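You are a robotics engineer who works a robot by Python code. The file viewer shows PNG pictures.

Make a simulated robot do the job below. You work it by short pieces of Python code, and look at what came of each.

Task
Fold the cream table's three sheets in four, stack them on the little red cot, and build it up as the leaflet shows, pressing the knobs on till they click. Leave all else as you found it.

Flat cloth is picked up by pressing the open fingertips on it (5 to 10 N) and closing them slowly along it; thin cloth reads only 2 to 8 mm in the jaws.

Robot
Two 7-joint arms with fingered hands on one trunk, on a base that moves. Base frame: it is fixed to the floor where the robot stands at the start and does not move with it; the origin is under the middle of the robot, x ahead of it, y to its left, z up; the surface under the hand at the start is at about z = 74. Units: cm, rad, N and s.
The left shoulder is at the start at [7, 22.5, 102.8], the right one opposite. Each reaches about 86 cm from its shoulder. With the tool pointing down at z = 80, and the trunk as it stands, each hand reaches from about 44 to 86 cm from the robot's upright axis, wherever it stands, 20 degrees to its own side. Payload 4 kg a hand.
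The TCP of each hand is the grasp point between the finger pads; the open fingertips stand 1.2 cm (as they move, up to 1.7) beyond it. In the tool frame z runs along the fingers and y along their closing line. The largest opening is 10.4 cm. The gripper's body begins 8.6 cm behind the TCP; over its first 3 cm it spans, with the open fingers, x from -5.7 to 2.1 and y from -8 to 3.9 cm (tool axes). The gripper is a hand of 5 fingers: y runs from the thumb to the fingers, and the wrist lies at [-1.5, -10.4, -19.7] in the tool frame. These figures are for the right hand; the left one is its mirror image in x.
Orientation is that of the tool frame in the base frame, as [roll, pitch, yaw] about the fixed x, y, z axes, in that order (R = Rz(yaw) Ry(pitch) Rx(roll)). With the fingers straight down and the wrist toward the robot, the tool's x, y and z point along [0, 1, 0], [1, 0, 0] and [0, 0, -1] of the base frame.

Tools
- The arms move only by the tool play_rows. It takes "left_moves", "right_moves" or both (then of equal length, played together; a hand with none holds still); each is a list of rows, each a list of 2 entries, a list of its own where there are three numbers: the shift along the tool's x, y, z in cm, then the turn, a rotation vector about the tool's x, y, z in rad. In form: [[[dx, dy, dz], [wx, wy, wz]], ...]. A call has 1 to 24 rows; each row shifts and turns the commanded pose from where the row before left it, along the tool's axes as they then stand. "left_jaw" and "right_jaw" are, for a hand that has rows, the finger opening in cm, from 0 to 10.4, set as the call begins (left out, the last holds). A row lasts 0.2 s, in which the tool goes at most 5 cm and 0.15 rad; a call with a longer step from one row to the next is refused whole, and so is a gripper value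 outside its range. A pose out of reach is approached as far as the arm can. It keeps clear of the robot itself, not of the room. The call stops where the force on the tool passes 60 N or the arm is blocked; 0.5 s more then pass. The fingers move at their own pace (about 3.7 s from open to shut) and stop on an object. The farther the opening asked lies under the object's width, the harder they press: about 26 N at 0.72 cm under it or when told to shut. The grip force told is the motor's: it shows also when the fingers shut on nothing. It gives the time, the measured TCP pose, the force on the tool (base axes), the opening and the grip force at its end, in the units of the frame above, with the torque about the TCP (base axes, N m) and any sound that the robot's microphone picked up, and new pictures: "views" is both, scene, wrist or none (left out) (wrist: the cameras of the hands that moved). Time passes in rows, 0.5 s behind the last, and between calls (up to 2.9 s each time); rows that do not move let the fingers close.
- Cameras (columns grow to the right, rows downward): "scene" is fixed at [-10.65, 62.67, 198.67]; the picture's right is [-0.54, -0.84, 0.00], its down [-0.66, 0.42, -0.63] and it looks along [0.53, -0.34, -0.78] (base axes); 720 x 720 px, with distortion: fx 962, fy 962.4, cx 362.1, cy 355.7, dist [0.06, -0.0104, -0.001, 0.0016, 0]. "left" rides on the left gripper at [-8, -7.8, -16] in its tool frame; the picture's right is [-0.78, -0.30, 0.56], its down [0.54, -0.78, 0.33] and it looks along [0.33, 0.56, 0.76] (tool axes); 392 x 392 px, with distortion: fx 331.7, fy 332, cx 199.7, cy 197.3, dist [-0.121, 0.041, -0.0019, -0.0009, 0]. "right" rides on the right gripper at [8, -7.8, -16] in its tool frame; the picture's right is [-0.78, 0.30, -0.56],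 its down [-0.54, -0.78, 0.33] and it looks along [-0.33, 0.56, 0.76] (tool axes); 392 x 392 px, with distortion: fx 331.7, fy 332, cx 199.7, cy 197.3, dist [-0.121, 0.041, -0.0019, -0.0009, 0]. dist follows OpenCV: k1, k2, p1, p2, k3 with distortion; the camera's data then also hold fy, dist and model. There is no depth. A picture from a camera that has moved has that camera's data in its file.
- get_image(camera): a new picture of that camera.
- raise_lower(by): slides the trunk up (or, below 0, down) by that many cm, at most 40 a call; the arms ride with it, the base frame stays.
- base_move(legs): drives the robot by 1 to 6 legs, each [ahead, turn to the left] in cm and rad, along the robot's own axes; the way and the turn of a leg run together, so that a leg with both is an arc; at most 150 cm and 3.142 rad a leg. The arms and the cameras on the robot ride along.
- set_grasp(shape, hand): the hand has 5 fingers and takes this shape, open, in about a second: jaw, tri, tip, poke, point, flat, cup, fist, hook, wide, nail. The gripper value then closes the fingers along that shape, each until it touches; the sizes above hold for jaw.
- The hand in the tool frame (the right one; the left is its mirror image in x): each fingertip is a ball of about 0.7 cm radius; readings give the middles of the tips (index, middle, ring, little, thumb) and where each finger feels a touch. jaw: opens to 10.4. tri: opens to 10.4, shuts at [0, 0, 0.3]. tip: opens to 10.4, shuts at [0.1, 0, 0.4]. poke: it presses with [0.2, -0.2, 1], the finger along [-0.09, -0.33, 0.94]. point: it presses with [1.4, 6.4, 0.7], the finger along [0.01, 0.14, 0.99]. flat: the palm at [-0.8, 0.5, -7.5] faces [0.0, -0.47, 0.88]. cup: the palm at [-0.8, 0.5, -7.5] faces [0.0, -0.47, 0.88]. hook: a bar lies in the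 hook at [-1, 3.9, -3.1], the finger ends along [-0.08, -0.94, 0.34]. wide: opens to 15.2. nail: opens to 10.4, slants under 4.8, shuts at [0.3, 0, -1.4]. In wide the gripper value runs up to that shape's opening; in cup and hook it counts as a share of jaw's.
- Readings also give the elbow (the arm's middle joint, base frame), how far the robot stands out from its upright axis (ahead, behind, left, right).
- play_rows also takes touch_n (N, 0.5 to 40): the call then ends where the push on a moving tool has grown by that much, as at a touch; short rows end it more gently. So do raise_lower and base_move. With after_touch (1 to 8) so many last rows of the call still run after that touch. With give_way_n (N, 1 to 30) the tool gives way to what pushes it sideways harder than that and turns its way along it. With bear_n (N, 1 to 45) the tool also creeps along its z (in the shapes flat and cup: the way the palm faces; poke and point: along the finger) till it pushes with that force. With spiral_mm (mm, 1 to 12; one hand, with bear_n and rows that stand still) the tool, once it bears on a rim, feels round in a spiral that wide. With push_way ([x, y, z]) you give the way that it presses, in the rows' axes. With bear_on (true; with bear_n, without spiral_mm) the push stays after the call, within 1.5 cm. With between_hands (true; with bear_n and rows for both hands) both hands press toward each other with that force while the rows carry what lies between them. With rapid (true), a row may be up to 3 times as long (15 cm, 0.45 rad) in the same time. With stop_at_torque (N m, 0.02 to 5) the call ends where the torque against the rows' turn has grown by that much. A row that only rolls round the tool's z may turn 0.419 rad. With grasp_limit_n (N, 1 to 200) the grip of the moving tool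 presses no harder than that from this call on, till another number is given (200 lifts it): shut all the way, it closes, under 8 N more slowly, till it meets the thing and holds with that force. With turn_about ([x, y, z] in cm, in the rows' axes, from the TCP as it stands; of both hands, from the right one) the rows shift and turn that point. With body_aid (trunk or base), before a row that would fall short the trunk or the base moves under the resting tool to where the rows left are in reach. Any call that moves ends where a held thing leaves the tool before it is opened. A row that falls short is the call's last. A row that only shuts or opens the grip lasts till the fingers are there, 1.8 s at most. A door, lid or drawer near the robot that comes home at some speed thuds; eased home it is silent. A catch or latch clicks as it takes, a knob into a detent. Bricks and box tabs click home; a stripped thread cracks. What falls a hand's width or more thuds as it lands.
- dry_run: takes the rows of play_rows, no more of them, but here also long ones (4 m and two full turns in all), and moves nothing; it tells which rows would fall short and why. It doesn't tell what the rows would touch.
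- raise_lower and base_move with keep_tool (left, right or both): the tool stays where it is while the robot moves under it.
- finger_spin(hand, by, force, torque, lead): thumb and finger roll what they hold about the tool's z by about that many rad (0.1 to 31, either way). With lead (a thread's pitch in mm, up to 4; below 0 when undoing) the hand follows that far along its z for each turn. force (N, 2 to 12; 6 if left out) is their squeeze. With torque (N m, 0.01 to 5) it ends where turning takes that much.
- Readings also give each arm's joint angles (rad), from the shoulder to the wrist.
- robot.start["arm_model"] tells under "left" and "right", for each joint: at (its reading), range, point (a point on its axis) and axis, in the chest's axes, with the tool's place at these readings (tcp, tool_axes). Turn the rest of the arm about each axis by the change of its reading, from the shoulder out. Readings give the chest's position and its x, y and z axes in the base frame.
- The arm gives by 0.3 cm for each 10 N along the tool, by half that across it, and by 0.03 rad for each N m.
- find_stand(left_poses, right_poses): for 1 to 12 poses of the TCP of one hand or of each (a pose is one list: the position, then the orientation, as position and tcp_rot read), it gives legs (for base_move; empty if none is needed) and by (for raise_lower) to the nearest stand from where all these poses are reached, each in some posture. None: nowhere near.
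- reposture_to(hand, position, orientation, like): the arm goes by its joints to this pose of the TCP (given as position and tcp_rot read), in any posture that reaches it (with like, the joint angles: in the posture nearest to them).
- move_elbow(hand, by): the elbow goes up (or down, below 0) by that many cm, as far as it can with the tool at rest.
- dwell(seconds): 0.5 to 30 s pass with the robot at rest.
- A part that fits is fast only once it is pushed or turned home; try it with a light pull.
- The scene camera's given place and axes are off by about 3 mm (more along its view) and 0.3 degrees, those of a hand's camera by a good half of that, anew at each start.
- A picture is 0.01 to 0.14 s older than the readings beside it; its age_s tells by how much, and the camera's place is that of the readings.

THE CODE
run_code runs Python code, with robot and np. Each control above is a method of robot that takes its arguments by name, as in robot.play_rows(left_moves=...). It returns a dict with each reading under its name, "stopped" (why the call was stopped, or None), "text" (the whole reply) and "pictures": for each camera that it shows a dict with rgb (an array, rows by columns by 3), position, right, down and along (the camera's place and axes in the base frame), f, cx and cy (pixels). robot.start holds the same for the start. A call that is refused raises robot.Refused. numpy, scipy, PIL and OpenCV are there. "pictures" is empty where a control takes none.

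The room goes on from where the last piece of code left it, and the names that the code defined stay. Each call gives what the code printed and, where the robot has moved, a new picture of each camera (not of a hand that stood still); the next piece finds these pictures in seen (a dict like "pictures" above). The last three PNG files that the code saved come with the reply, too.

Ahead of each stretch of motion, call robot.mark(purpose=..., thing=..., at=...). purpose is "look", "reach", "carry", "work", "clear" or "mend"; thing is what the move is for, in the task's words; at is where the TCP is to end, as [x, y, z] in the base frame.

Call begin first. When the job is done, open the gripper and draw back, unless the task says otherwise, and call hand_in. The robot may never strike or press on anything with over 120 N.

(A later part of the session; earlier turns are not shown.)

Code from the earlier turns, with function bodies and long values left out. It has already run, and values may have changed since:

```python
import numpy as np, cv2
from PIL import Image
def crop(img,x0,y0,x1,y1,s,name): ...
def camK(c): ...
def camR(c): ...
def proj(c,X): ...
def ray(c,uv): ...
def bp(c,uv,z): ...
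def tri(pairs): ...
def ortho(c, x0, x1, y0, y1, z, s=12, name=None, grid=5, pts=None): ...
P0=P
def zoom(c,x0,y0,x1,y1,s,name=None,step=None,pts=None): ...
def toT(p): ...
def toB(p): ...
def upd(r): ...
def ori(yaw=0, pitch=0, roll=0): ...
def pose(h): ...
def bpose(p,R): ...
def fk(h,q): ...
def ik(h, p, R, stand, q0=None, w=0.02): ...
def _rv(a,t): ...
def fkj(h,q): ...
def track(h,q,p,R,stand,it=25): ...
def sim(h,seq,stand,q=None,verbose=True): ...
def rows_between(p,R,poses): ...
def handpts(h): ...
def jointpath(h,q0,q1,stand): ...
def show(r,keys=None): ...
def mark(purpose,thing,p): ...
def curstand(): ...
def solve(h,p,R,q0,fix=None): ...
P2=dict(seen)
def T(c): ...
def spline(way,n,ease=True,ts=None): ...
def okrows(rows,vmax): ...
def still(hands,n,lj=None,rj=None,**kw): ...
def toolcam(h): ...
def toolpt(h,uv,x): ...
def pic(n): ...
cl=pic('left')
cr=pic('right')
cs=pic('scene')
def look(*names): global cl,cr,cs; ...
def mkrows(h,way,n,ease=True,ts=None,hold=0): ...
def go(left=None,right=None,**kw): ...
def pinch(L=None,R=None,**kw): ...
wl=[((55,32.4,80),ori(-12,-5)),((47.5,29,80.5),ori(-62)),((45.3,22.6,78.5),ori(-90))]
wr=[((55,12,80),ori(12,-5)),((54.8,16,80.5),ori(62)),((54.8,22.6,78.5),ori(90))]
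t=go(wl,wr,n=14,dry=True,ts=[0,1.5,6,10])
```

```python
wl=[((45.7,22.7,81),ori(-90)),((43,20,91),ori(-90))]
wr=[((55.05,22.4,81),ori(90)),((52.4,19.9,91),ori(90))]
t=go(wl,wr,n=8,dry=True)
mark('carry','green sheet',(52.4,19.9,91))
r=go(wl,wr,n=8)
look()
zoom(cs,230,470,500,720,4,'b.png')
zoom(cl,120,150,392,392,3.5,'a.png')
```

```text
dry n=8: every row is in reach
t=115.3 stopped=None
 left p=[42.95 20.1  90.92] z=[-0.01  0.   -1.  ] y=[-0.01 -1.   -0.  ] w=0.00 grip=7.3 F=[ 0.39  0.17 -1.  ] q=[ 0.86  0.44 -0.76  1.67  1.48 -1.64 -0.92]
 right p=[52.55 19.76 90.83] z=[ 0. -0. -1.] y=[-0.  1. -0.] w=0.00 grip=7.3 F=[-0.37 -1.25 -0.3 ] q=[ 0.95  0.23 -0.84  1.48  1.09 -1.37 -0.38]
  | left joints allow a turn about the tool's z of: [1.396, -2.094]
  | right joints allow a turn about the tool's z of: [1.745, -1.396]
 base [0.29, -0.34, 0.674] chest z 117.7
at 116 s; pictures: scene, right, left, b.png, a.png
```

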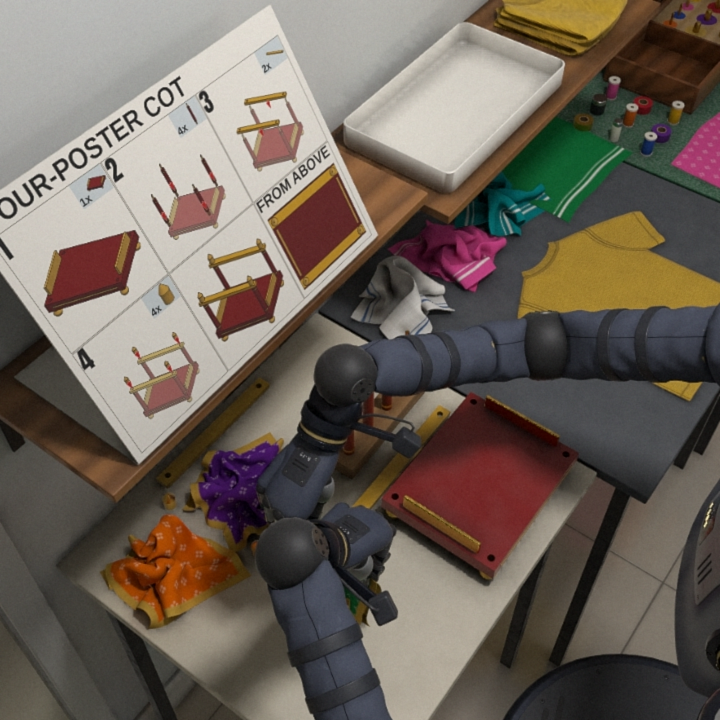

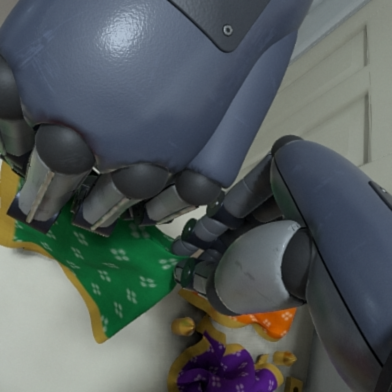

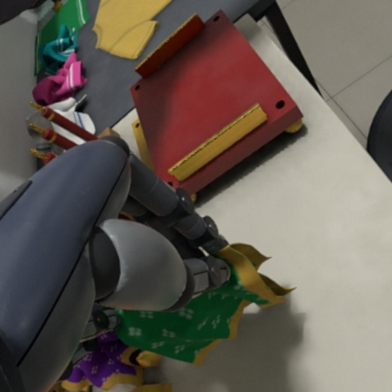

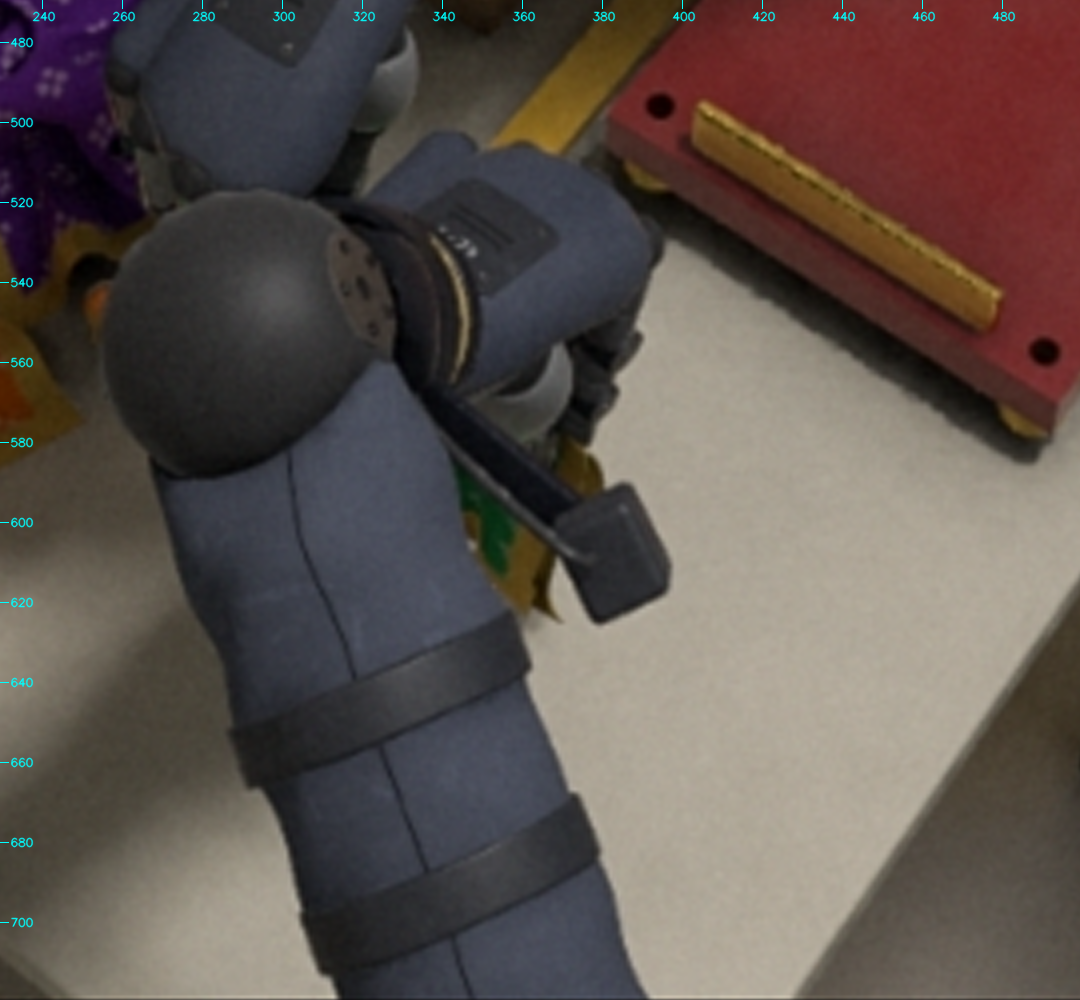

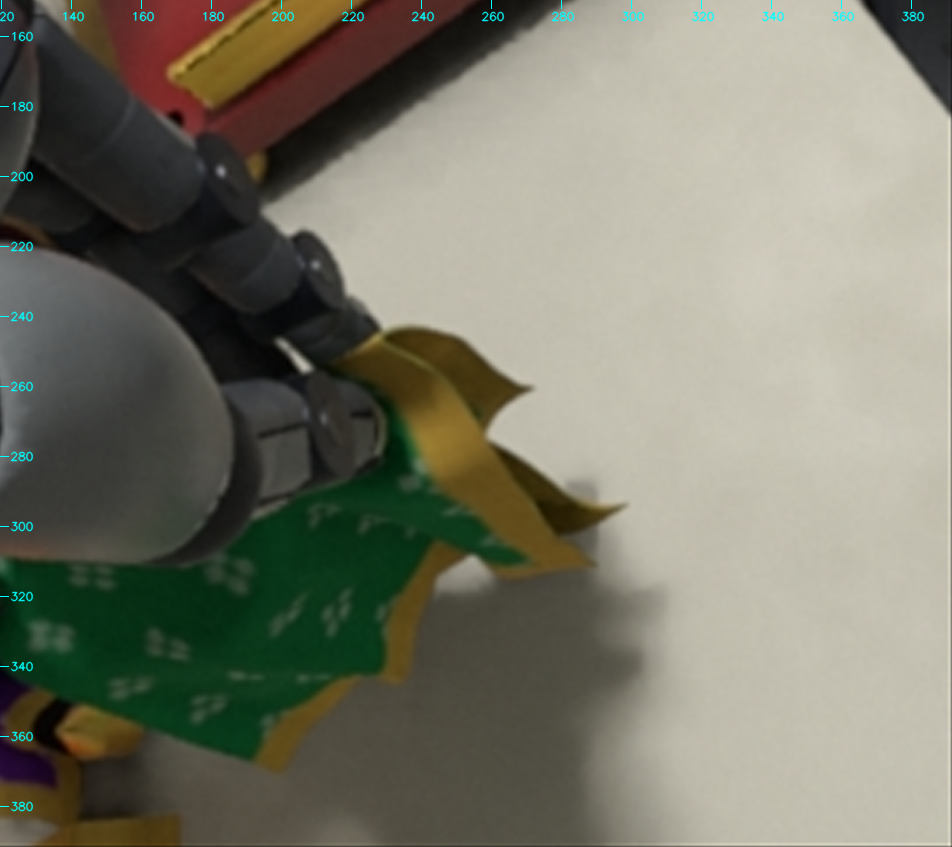

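```python
print(tri([(cs,(368.5,624)),(cl,(297,294))]),tri([(cs,(361,621.5)),(cl,(290,311))]))
zoom(cl,110,0,330,220,5,'a.png');zoom(cs,370,380,600,600,5,'b.png')
```

```text
(array([40.73, 22.8 , 84.82]), [0.13, 0.13]) (array([40.94, 24.05, 87.44]), [0.17, 0.17])
at 116 s; pictures: a.png, b.png
```

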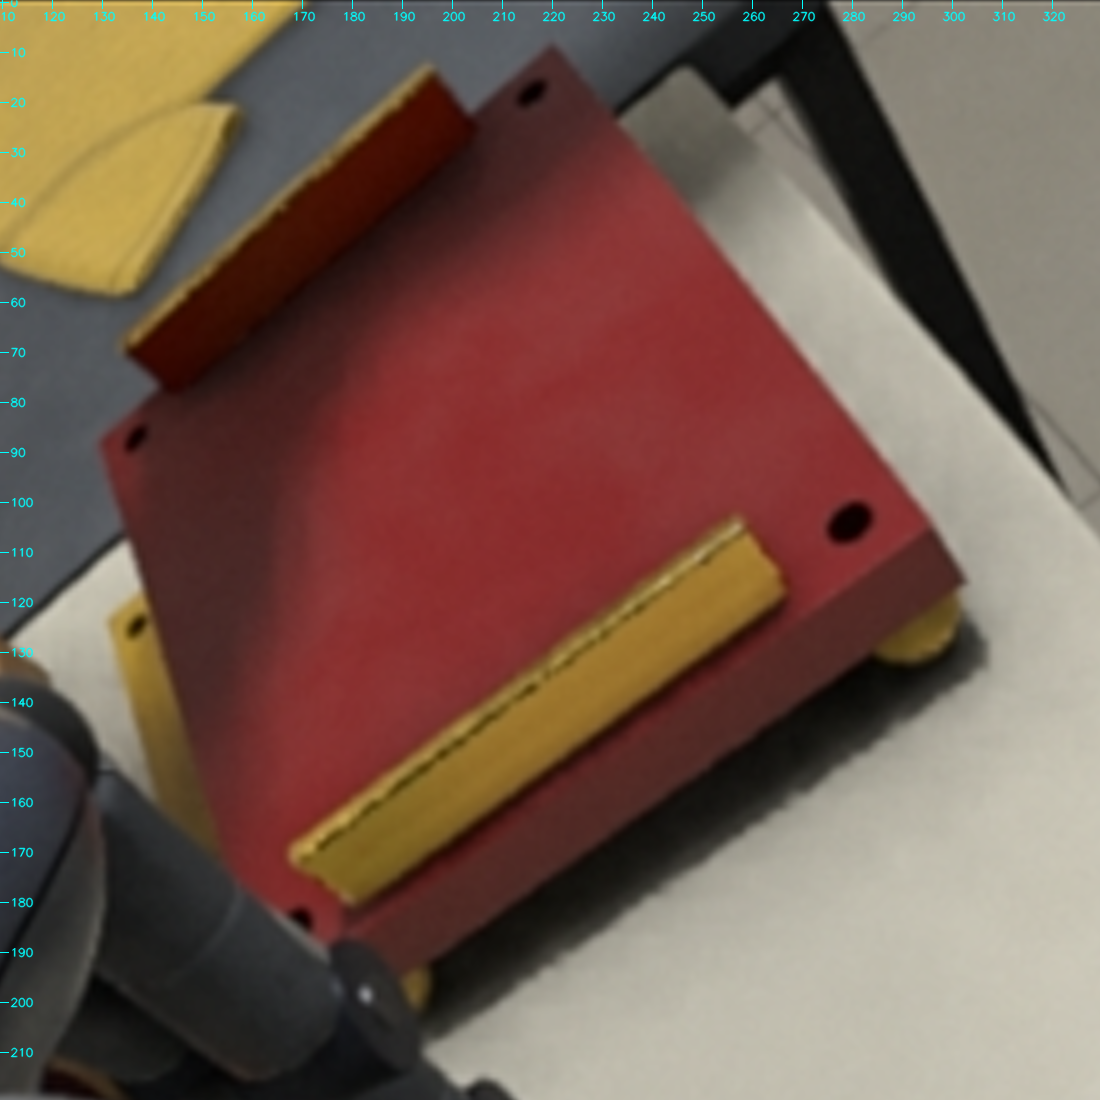

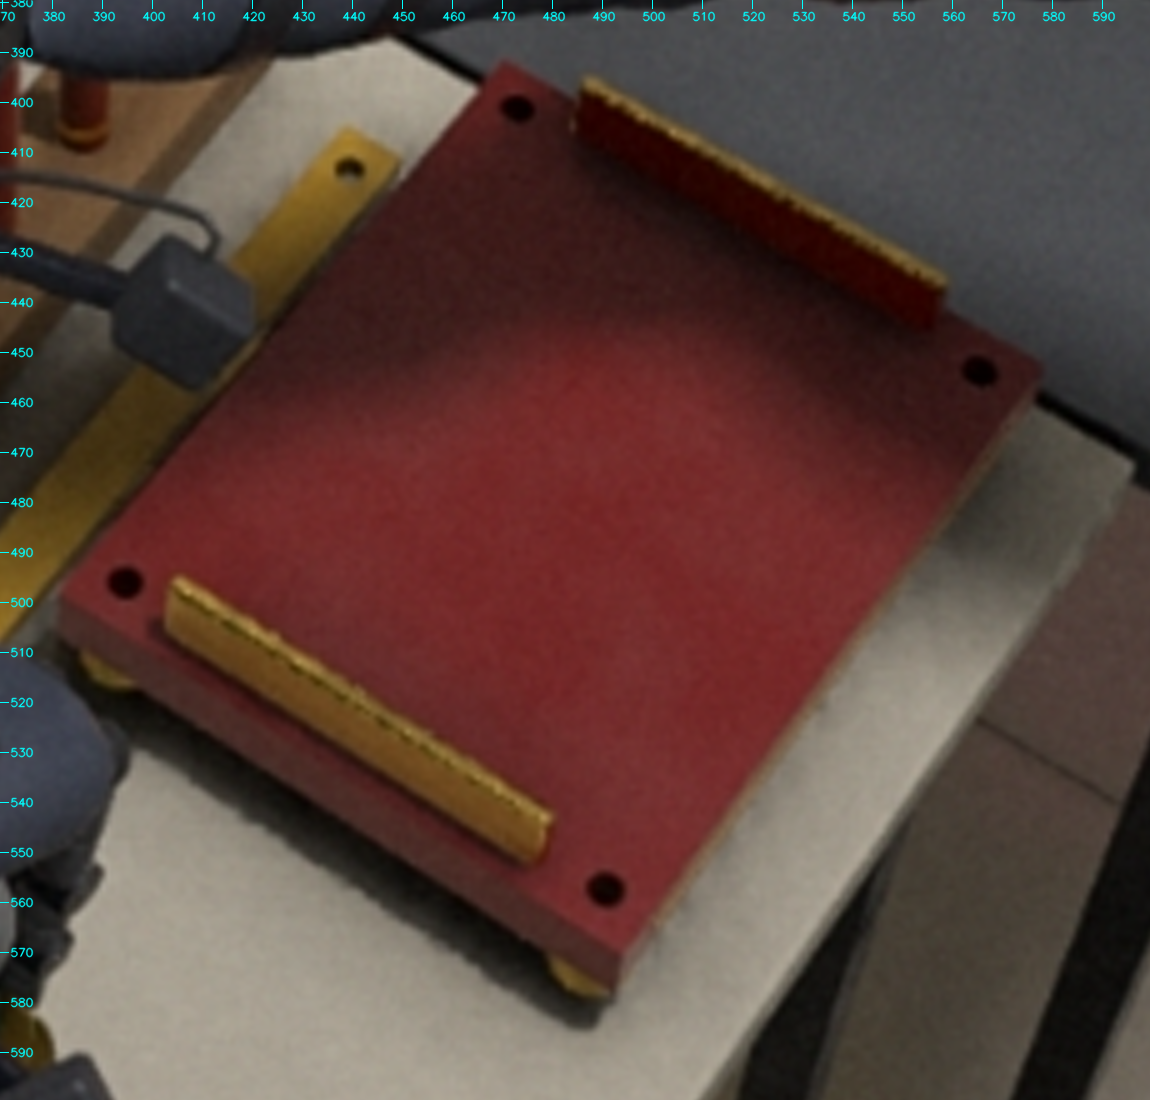

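```python
HS=dict(FL=(394.5,496),FR=(472.9,401),NR=(565.3,453.8),NL=(490.5,557.3))
HLc=dict(FL=(169.3,183.3),FR=(136.7,87),NR=(215.7,17.9),NL=(279.4,104))
OBS={k:[(cs,HS[k]),(cl,HLc[k])] for k in HS}
OBS['FR'].append((T(P0['right']),(114.3,286.7)))
OBS['FL'].append((T(P2['right']),(212.3,251.3)))
for k in HS: print(k,tri(OBS[k]))
for n,a,b in [('headN',(558,435),(195.5,13)),('headF',(486.5,395),(134.5,68.5)),('footN',(479.5,542.5),(257.5,103.5)),('footF',(404.5,495),(168,170))]: print(n,tri([(cs,a),(cl,b)]))
def pairway(pts,ul,ur): return [((ul,v,z),ori(-90,-t)) for v,z,t in pts],[((ur,v,z),ori(90,t)) for v,z,t in pts]
for pts in ([(8,96,0),(-1,94.5,0),(-3,91,0),(-7,88.5,0),(-14,80.2,-10)],[(8,96,0),(-14.5,94,0),(-13,91,0),(-9,88.5,0),(-1.5,80.2,10)]):
    wl,wr=pairway(pts,39,48.4);go(wl,wr,n=20,dry=True)
```

```text
FL (array([50.49,  3.25, 79.02]), [0.25, 0.35, 0.19])
FR (array([ 50.82, -17.6 ,  78.86]), [0.2, 0.37, 0.33])
NR (array([ 34.72, -17.83,  78.76]), [0.18, 0.18])
NL (array([34.62,  3.2 , 79.01]), [0.11, 0.11])
headN (array([ 36.66, -18.48,  81.12]), [0.25, 0.25])
headF (array([ 49.  , -18.69,  80.84]), [0.27, 0.27])
footN (array([36.47,  3.39, 81.32]), [0.17, 0.17])
footF (array([48.94,  3.09, 80.91]), [0.18, 0.18])
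dry n=20: every row is in reach
dry n=23: every row is in reach
at 119 s; pictures: scene
```

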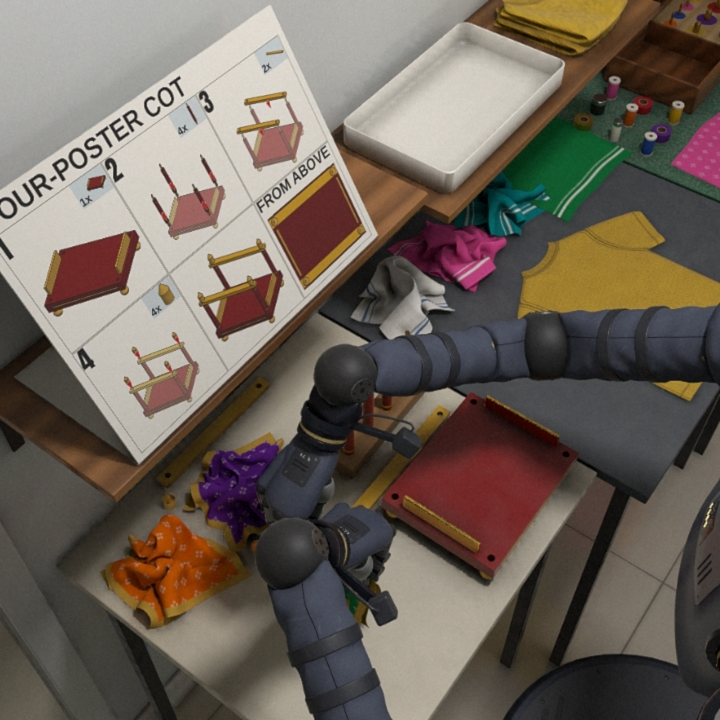

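```python
wl,wr=pairway([(9,96.5,0),(1,96,0),(-1.2,91.3,0),(-5.5,88.3,0),(-13.1,80.7,8)],38.85,48.3)
wl[0]=((40.5,9,96.5),wl[0][1]);wr[0]=((49.95,9,96.5),wr[0][1])
t=go(wl,wr,n=20,dry=True)
if 'every row' in t:
    mark('carry','green sheet',(48.3,-13.1,80.7))
    r=go(wl,wr,n=20)
    look()
    ortho(cs,28,58,-24,10,79,28,'c.png');zoom(cl,120,100,392,392,3.3,'a.png')
```

```text
dry n=20: every row is in reach
t=126.7 stopped=None
 left p=[ 38.89 -13.15  80.72] z=[ 0.    0.14 -0.99] y=[-0.   -0.99 -0.14] w=0.00 grip=8.0 F=[ 1.06 -0.29  1.4 ] q=[ 1.03 -0.22 -1.52  1.36  1.2  -1.13 -0.37]
 right p=[ 48.34 -13.06  80.7 ] z=[-0.    0.13 -0.99] y=[-0.    0.99  0.13] w=0.00 grip=7.9 F=[ 0.44 -0.81  0.8 ] q=[ 0.08  1.03 -0.3   1.86  1.66 -1.08 -1.04]
  | left joints allow a turn about the tool's z of: [0.349, -1.047]
  | right joints allow a turn about the tool's z of: [1.571, -2.618]
 base [0.29, -0.34, 0.674] chest z 117.7
at 127 s; pictures: scene, right, left, c.png, a.png
```

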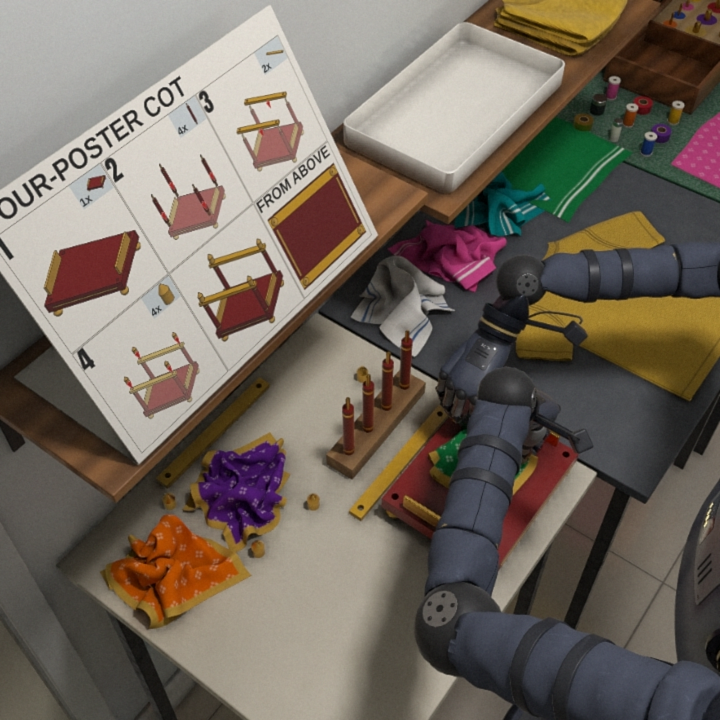

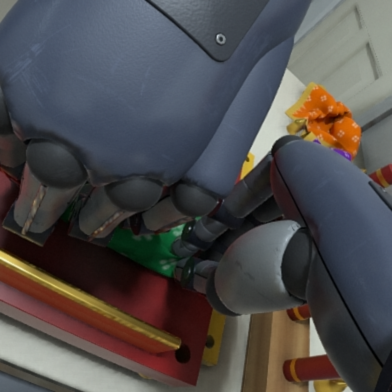

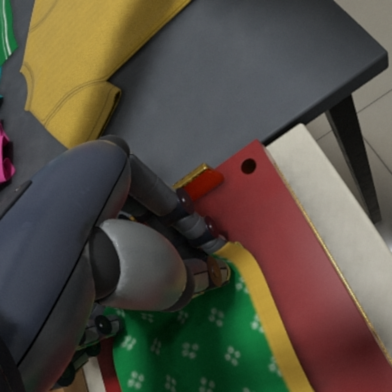

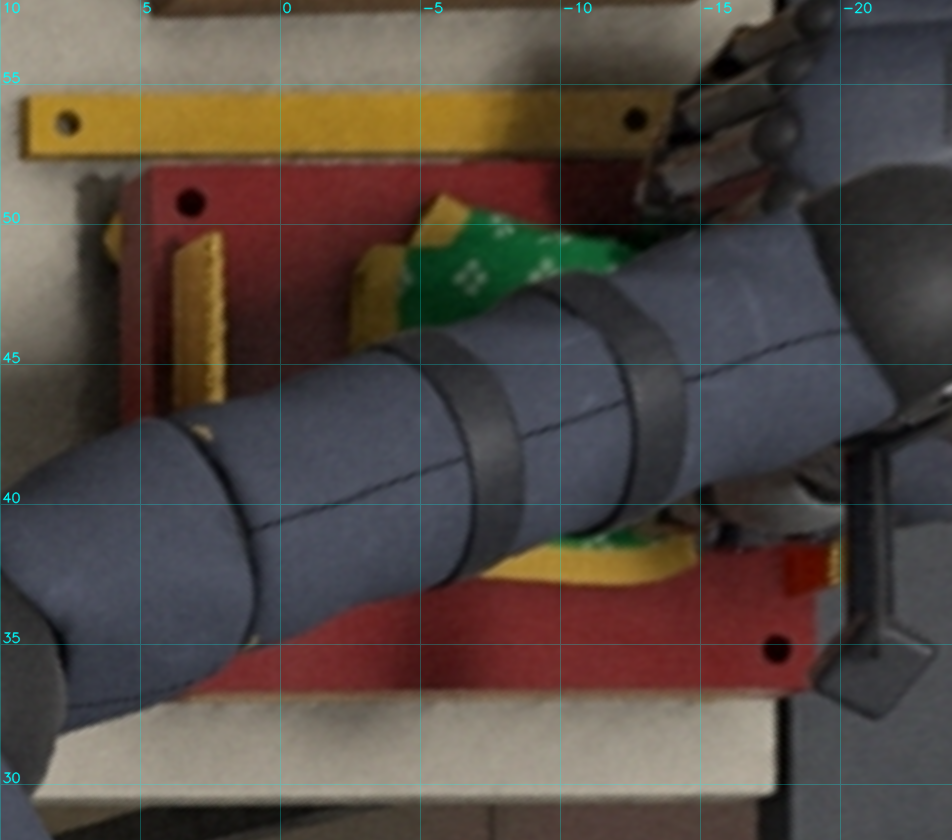

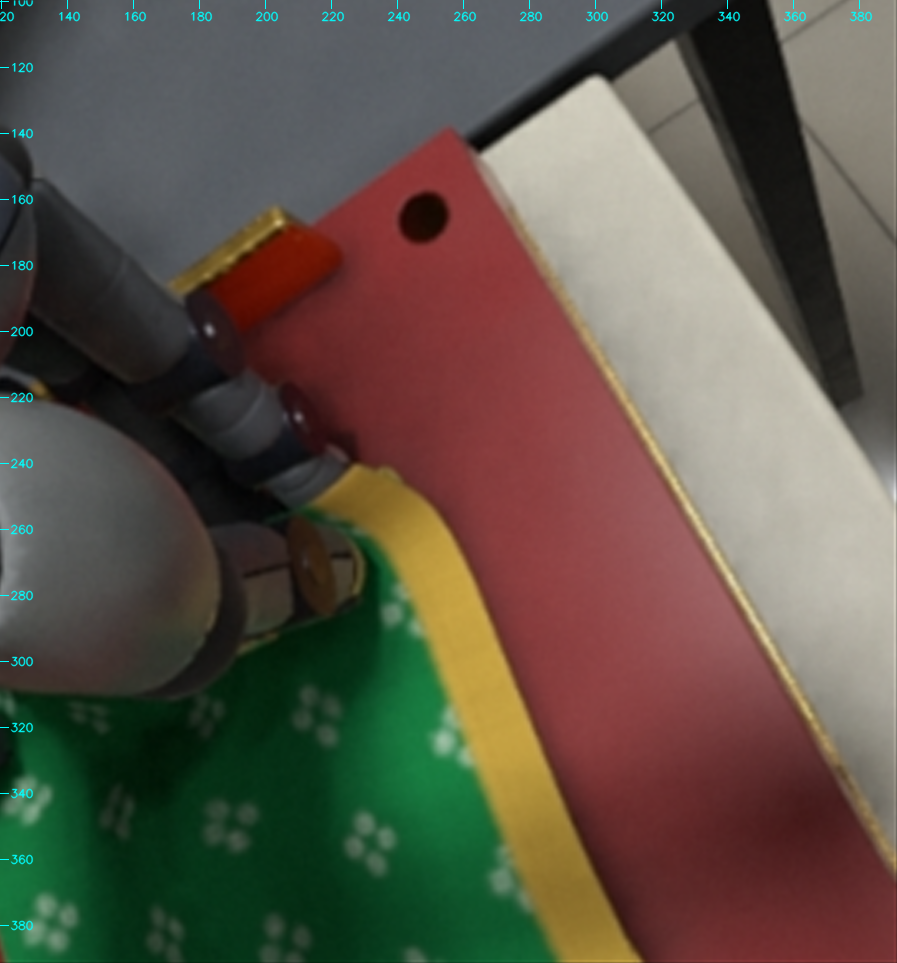

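```python
mark('clear','green sheet',(48.3,-13.1,82))
r=go([((38.85,-13.2,81.2),ori(-90,-8))],[((48.3,-13.2,81.2),ori(90,8))],n=3,lj=2.6,rj=2.6,quiet=True)
wl=[((38.5,-12.5,87),ori(-88,-4)),((41,8,90),ori(-55,0)),((52,28,86),ori(-15,5))]
wr=[((48.3,-13,87),ori(88,4)),((47,-10,92),ori(65,5)),((46,-6,92),ori(50,10))]
ts=[0,1.5,5,10]
t=go(wl,wr,n=18,dry=True,ts=ts)
if 'every row' in t:
    mark('reach','orange sheet',(52,28,86))
    r=go(wl,wr,n=18,ts=ts)
    look()
    ortho(cs,28,58,-24,10,79,28,'c.png');zoom(cl,100,0,392,260,4,'a.png');zoom(cs,90,420,330,640,5,'b.png')
```

```text
dry n=24: every row is in reach
t=133.7 stopped=None
 left p=[51.8  28.11 86.15] z=[ 0.08 -0.02 -1.  ] y=[ 0.96 -0.26  0.08] w=2.59 grip=0.1 F=[ 0.01 -1.39  0.1 ] q=[ 1.04  0.73 -1.26  1.77  0.85 -0.93  0.51]
 right p=[46.07 -6.02 92.08] z=[ 0.11  0.13 -0.98] y=[0.63 0.75 0.17] w=2.55 grip=0.0 F=[-0.06 -1.58  0.6 ] q=[ 0.14  1.03 -0.28  2.43  0.85 -1.11  0.36]
  | left joints allow a turn about the tool's z of: [3.142, -2.618]
  | right joints allow a turn about the tool's z of: [0.349, -3.84]
 base [0.29, -0.34, 0.674] chest z 117.7
at 134 s; pictures: scene, right, left, c.png, a.png, b.png
```

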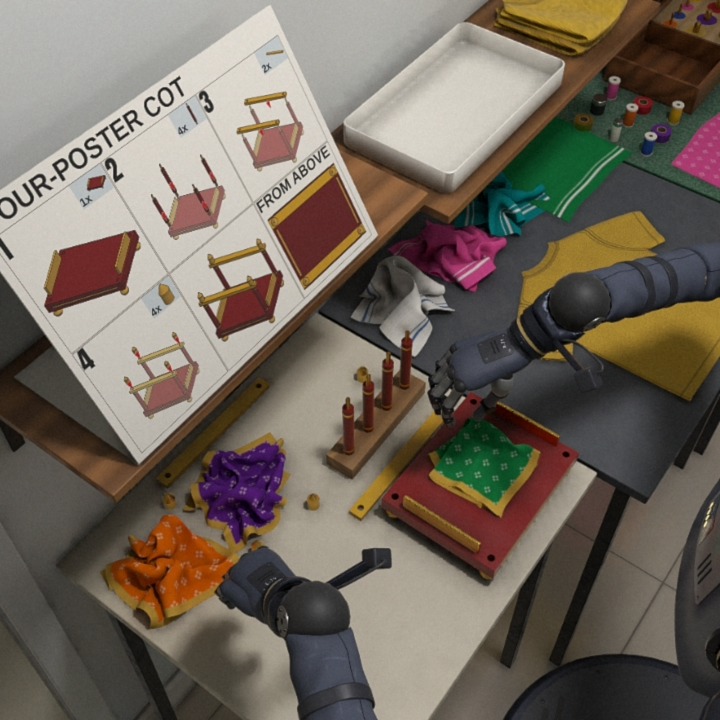

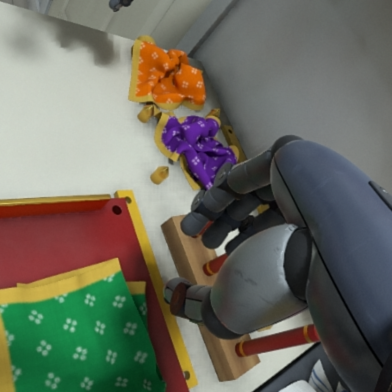

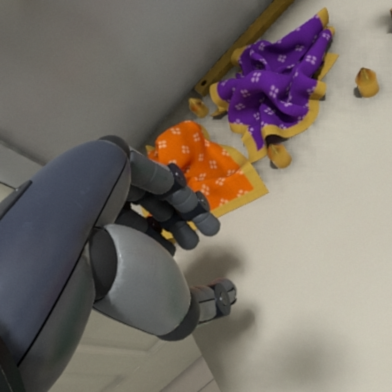

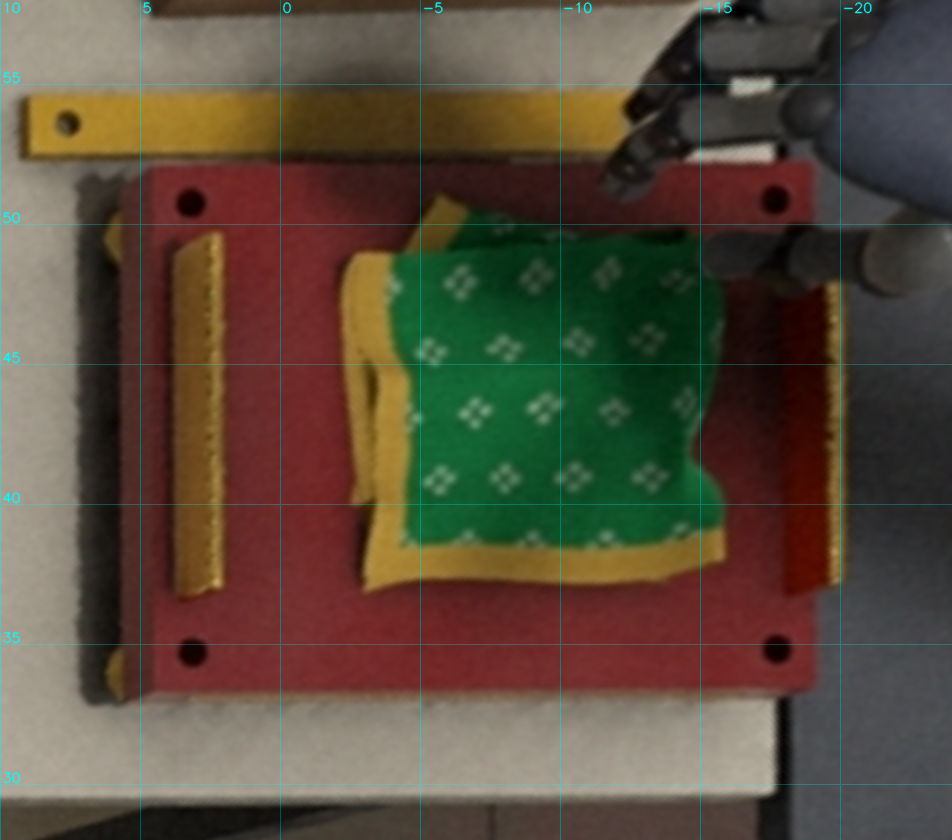

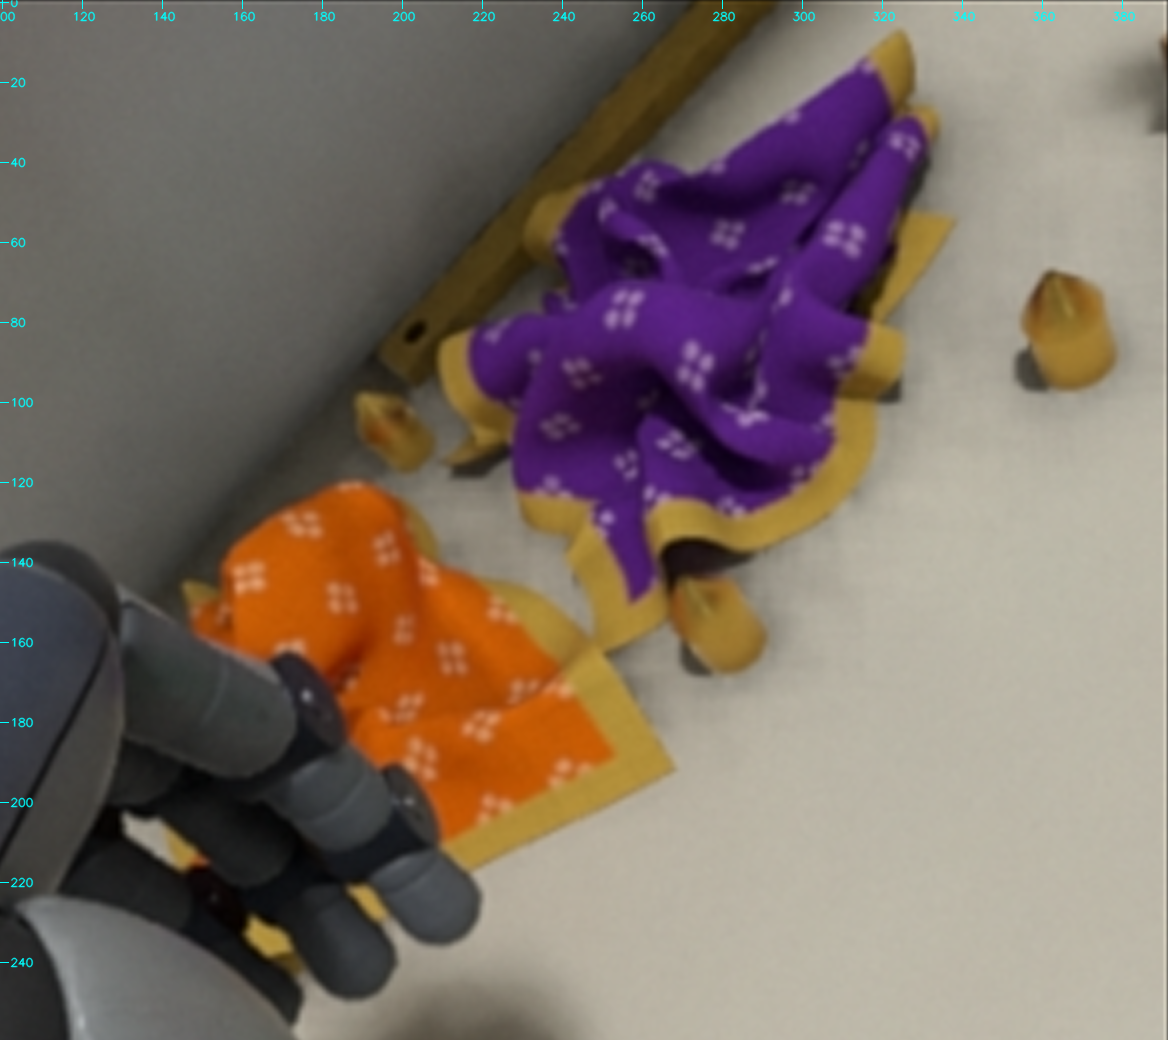

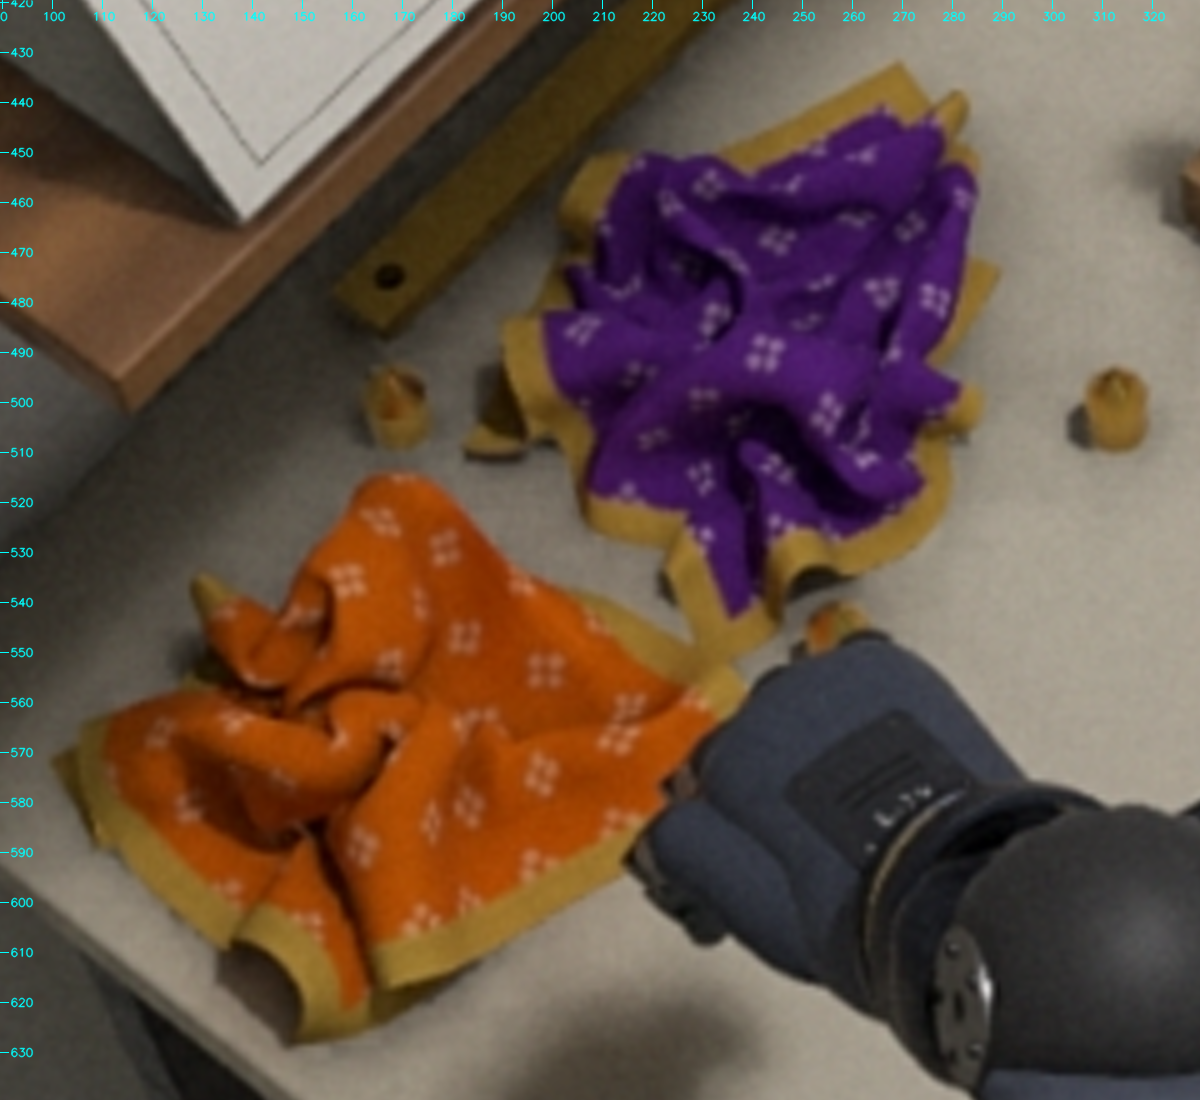

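```python
zoom(cr,0,200,200,392,5,'a.png');zoom(cs,415,400,555,530,8,'b.png')
ortho(cr,34,56,-18,4,79,40,'c.png',grid=2)
```

```text
at 134 s; pictures: a.png, b.png, c.png
```

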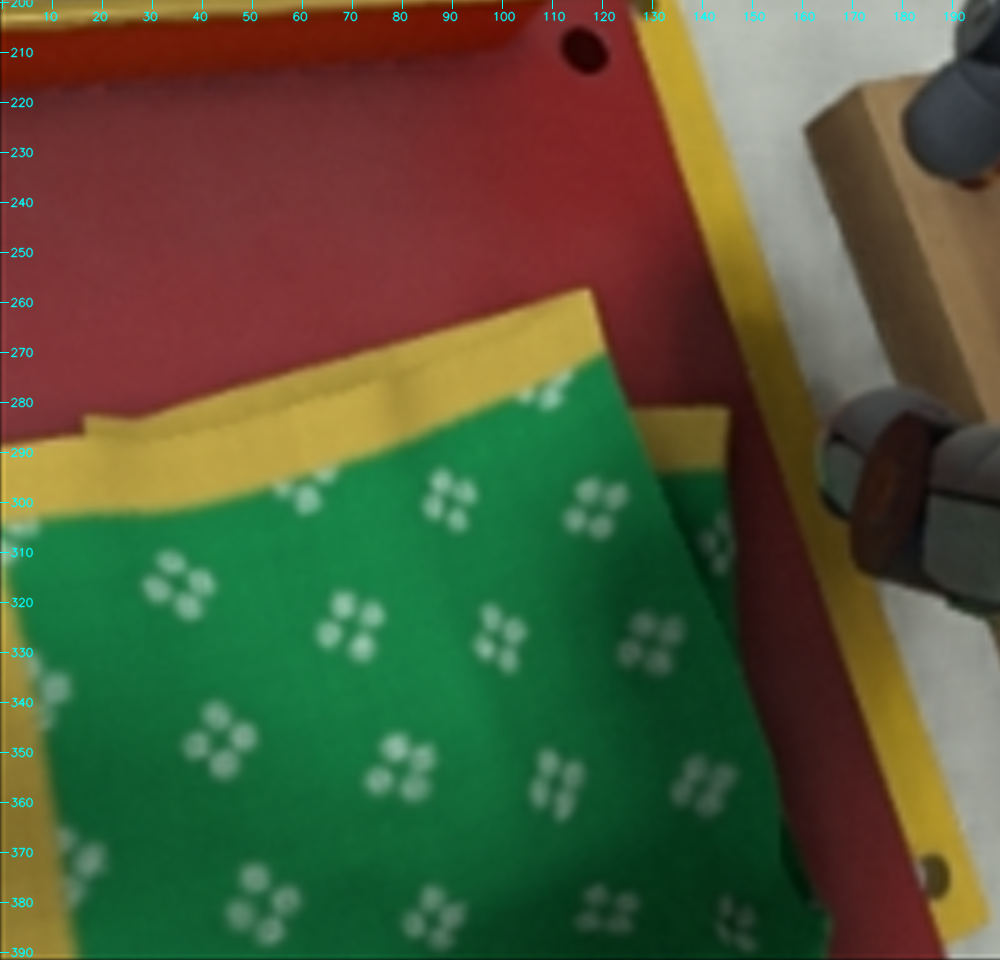

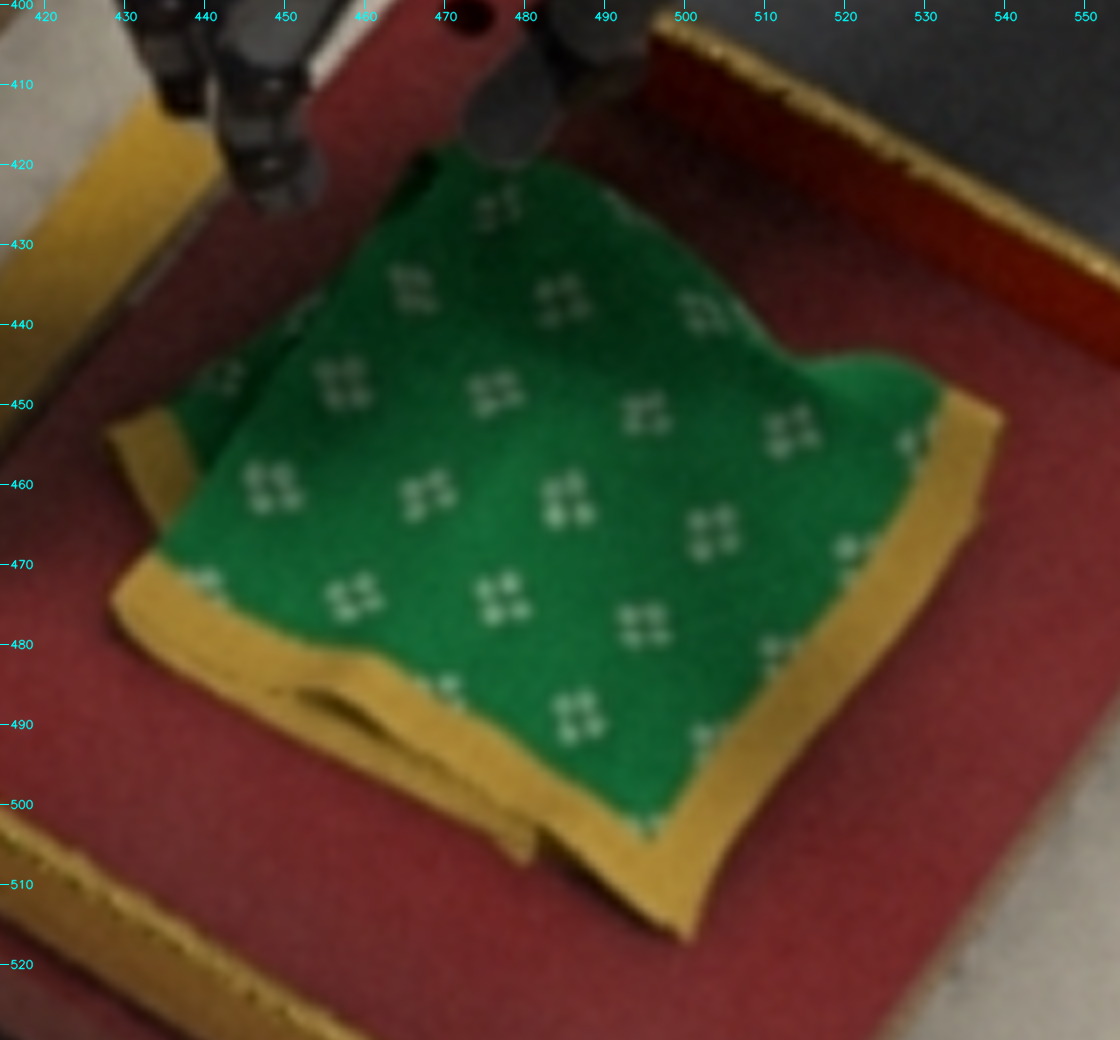

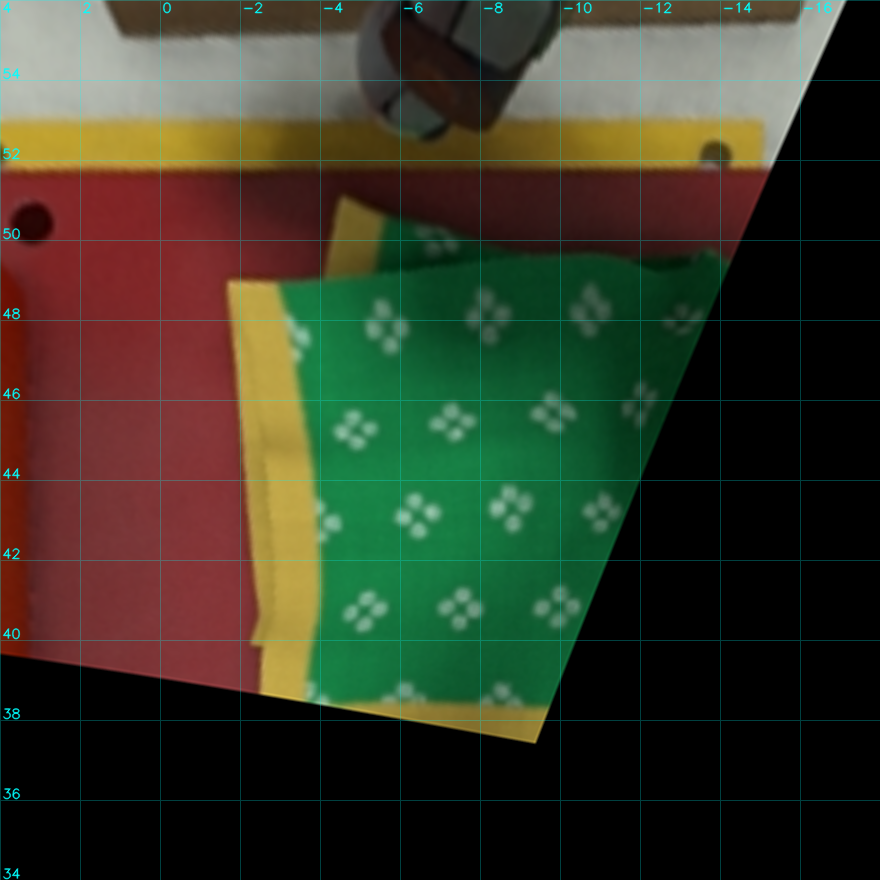

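```python
OBS['FL'].append((cr,(116.5,209.5)))
wl=[((61.5,26.3,81),ori(-20,2)),((65.0,25.2,77.6),ori(-21))]
t=go(wl,None,n=6,dry=True)
mark('reach','orange sheet',(65,25.2,77.6))
r=go(wl,None,n=6,lj=3.0)
look()
ortho(cl,56,76,14,36,74.3,40,'a.png',grid=2)
```

```text
dry n=6: every row is in reach
t=135.3 stopped=None
 left p=[65.08 25.18 77.64] z=[ 0. -0. -1.] y=[ 0.93 -0.36  0.  ] w=3.00 grip=0.0 F=[ 0.21 -1.15  0.5 ] q=[ 1.1   0.21 -1.28  0.85  1.17 -0.75 -0.1 ]
 right p=[46.06 -6.05 92.06] z=[ 0.11  0.13 -0.98] y=[0.63 0.75 0.17] w=2.55 grip=0.1 F=[ 0.3  -2.04  1.1 ] q=[ 0.14  1.03 -0.28  2.43  0.85 -1.11  0.36]
  | left joints allow a turn about the tool's z of: [0.524, -1.571]
 base [0.29, -0.34, 0.674] chest z 117.7
at 135 s; pictures: scene, left, a.png
```

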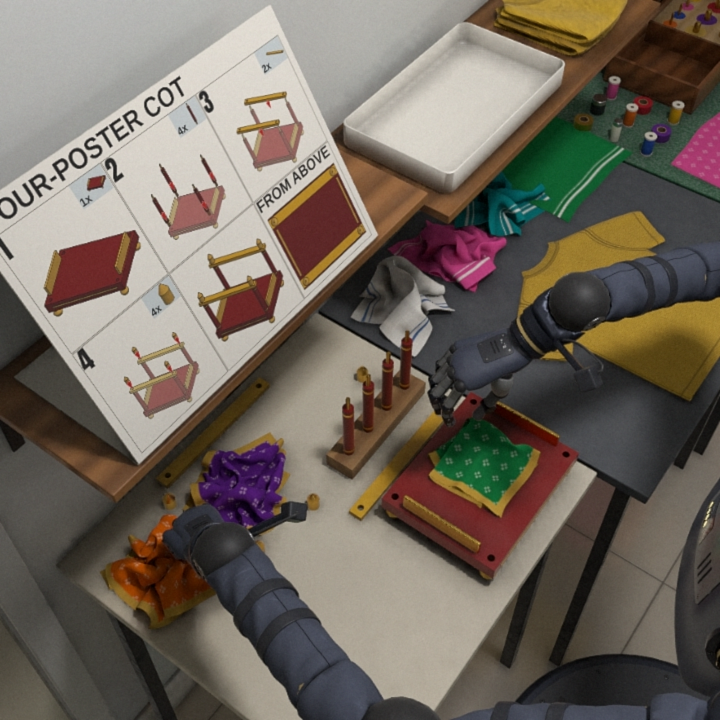

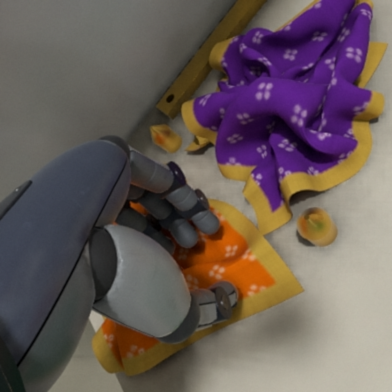

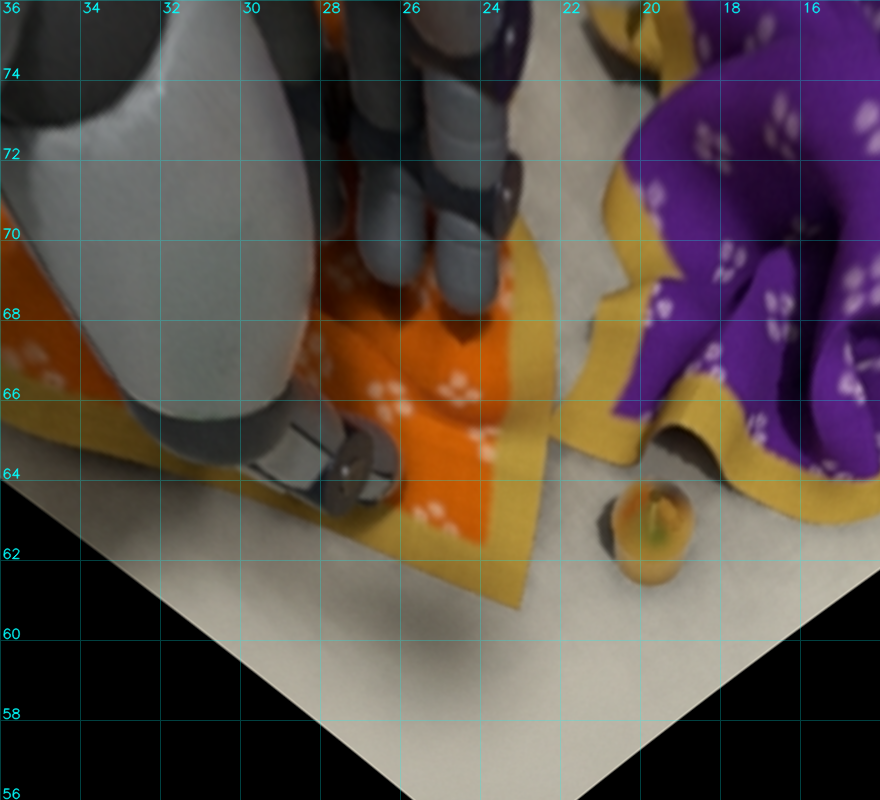

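```python
r=go([((65.2,24.9,76.4),ori(-21))],None,n=2,quiet=True)
mark('work','orange sheet',(65.2,24.9,75.4))
r=pinch(True,False)
look('left');zoom(cl,110,150,330,370,3.5,'a.png')
```

```text
pressed [('left', array([65.2 , 24.84, 75.31]), 3.9, None)] None
t=140.9 stopped=None
 left p=[65.25 24.8  75.37] z=[ 0.01 -0.   -1.  ] y=[ 0.93 -0.35  0.01] w=0.00 grip=7.6 F=[-0.06  0.13  5.8 ] q=[ 1.07  0.17 -1.27  0.76  1.18 -0.71 -0.15]
 right p=[45.93 -6.08 92.07] z=[ 0.11  0.13 -0.98] y=[0.63 0.75 0.17] w=2.55 grip=0.1 F=[ 0.1  -2.28  1.6 ] q=[ 0.13  1.03 -0.28  2.43  0.84 -1.11  0.36]
  | left_mean force: [0.03, 0.16, 6.21]
  | left_touch: [-, -, -, -, [-0.29, -1.49, 1.29]]
  | right_mean force: [0.94, -2.03, 1.67]
  | left joints allow a turn about the tool's z of: [0.349, -1.396]
 base [0.29, -0.34, 0.674] chest z 117.7
left tips [[-0.71, 0.18, 0.38], [1.02, 0.26, 0.54], [2.86, 0.02, 0.01], [4.32, 0.19, -1.24], [-0.02, -1.12, 0.42]]
at 141 s; pictures: scene, left, a.png
```

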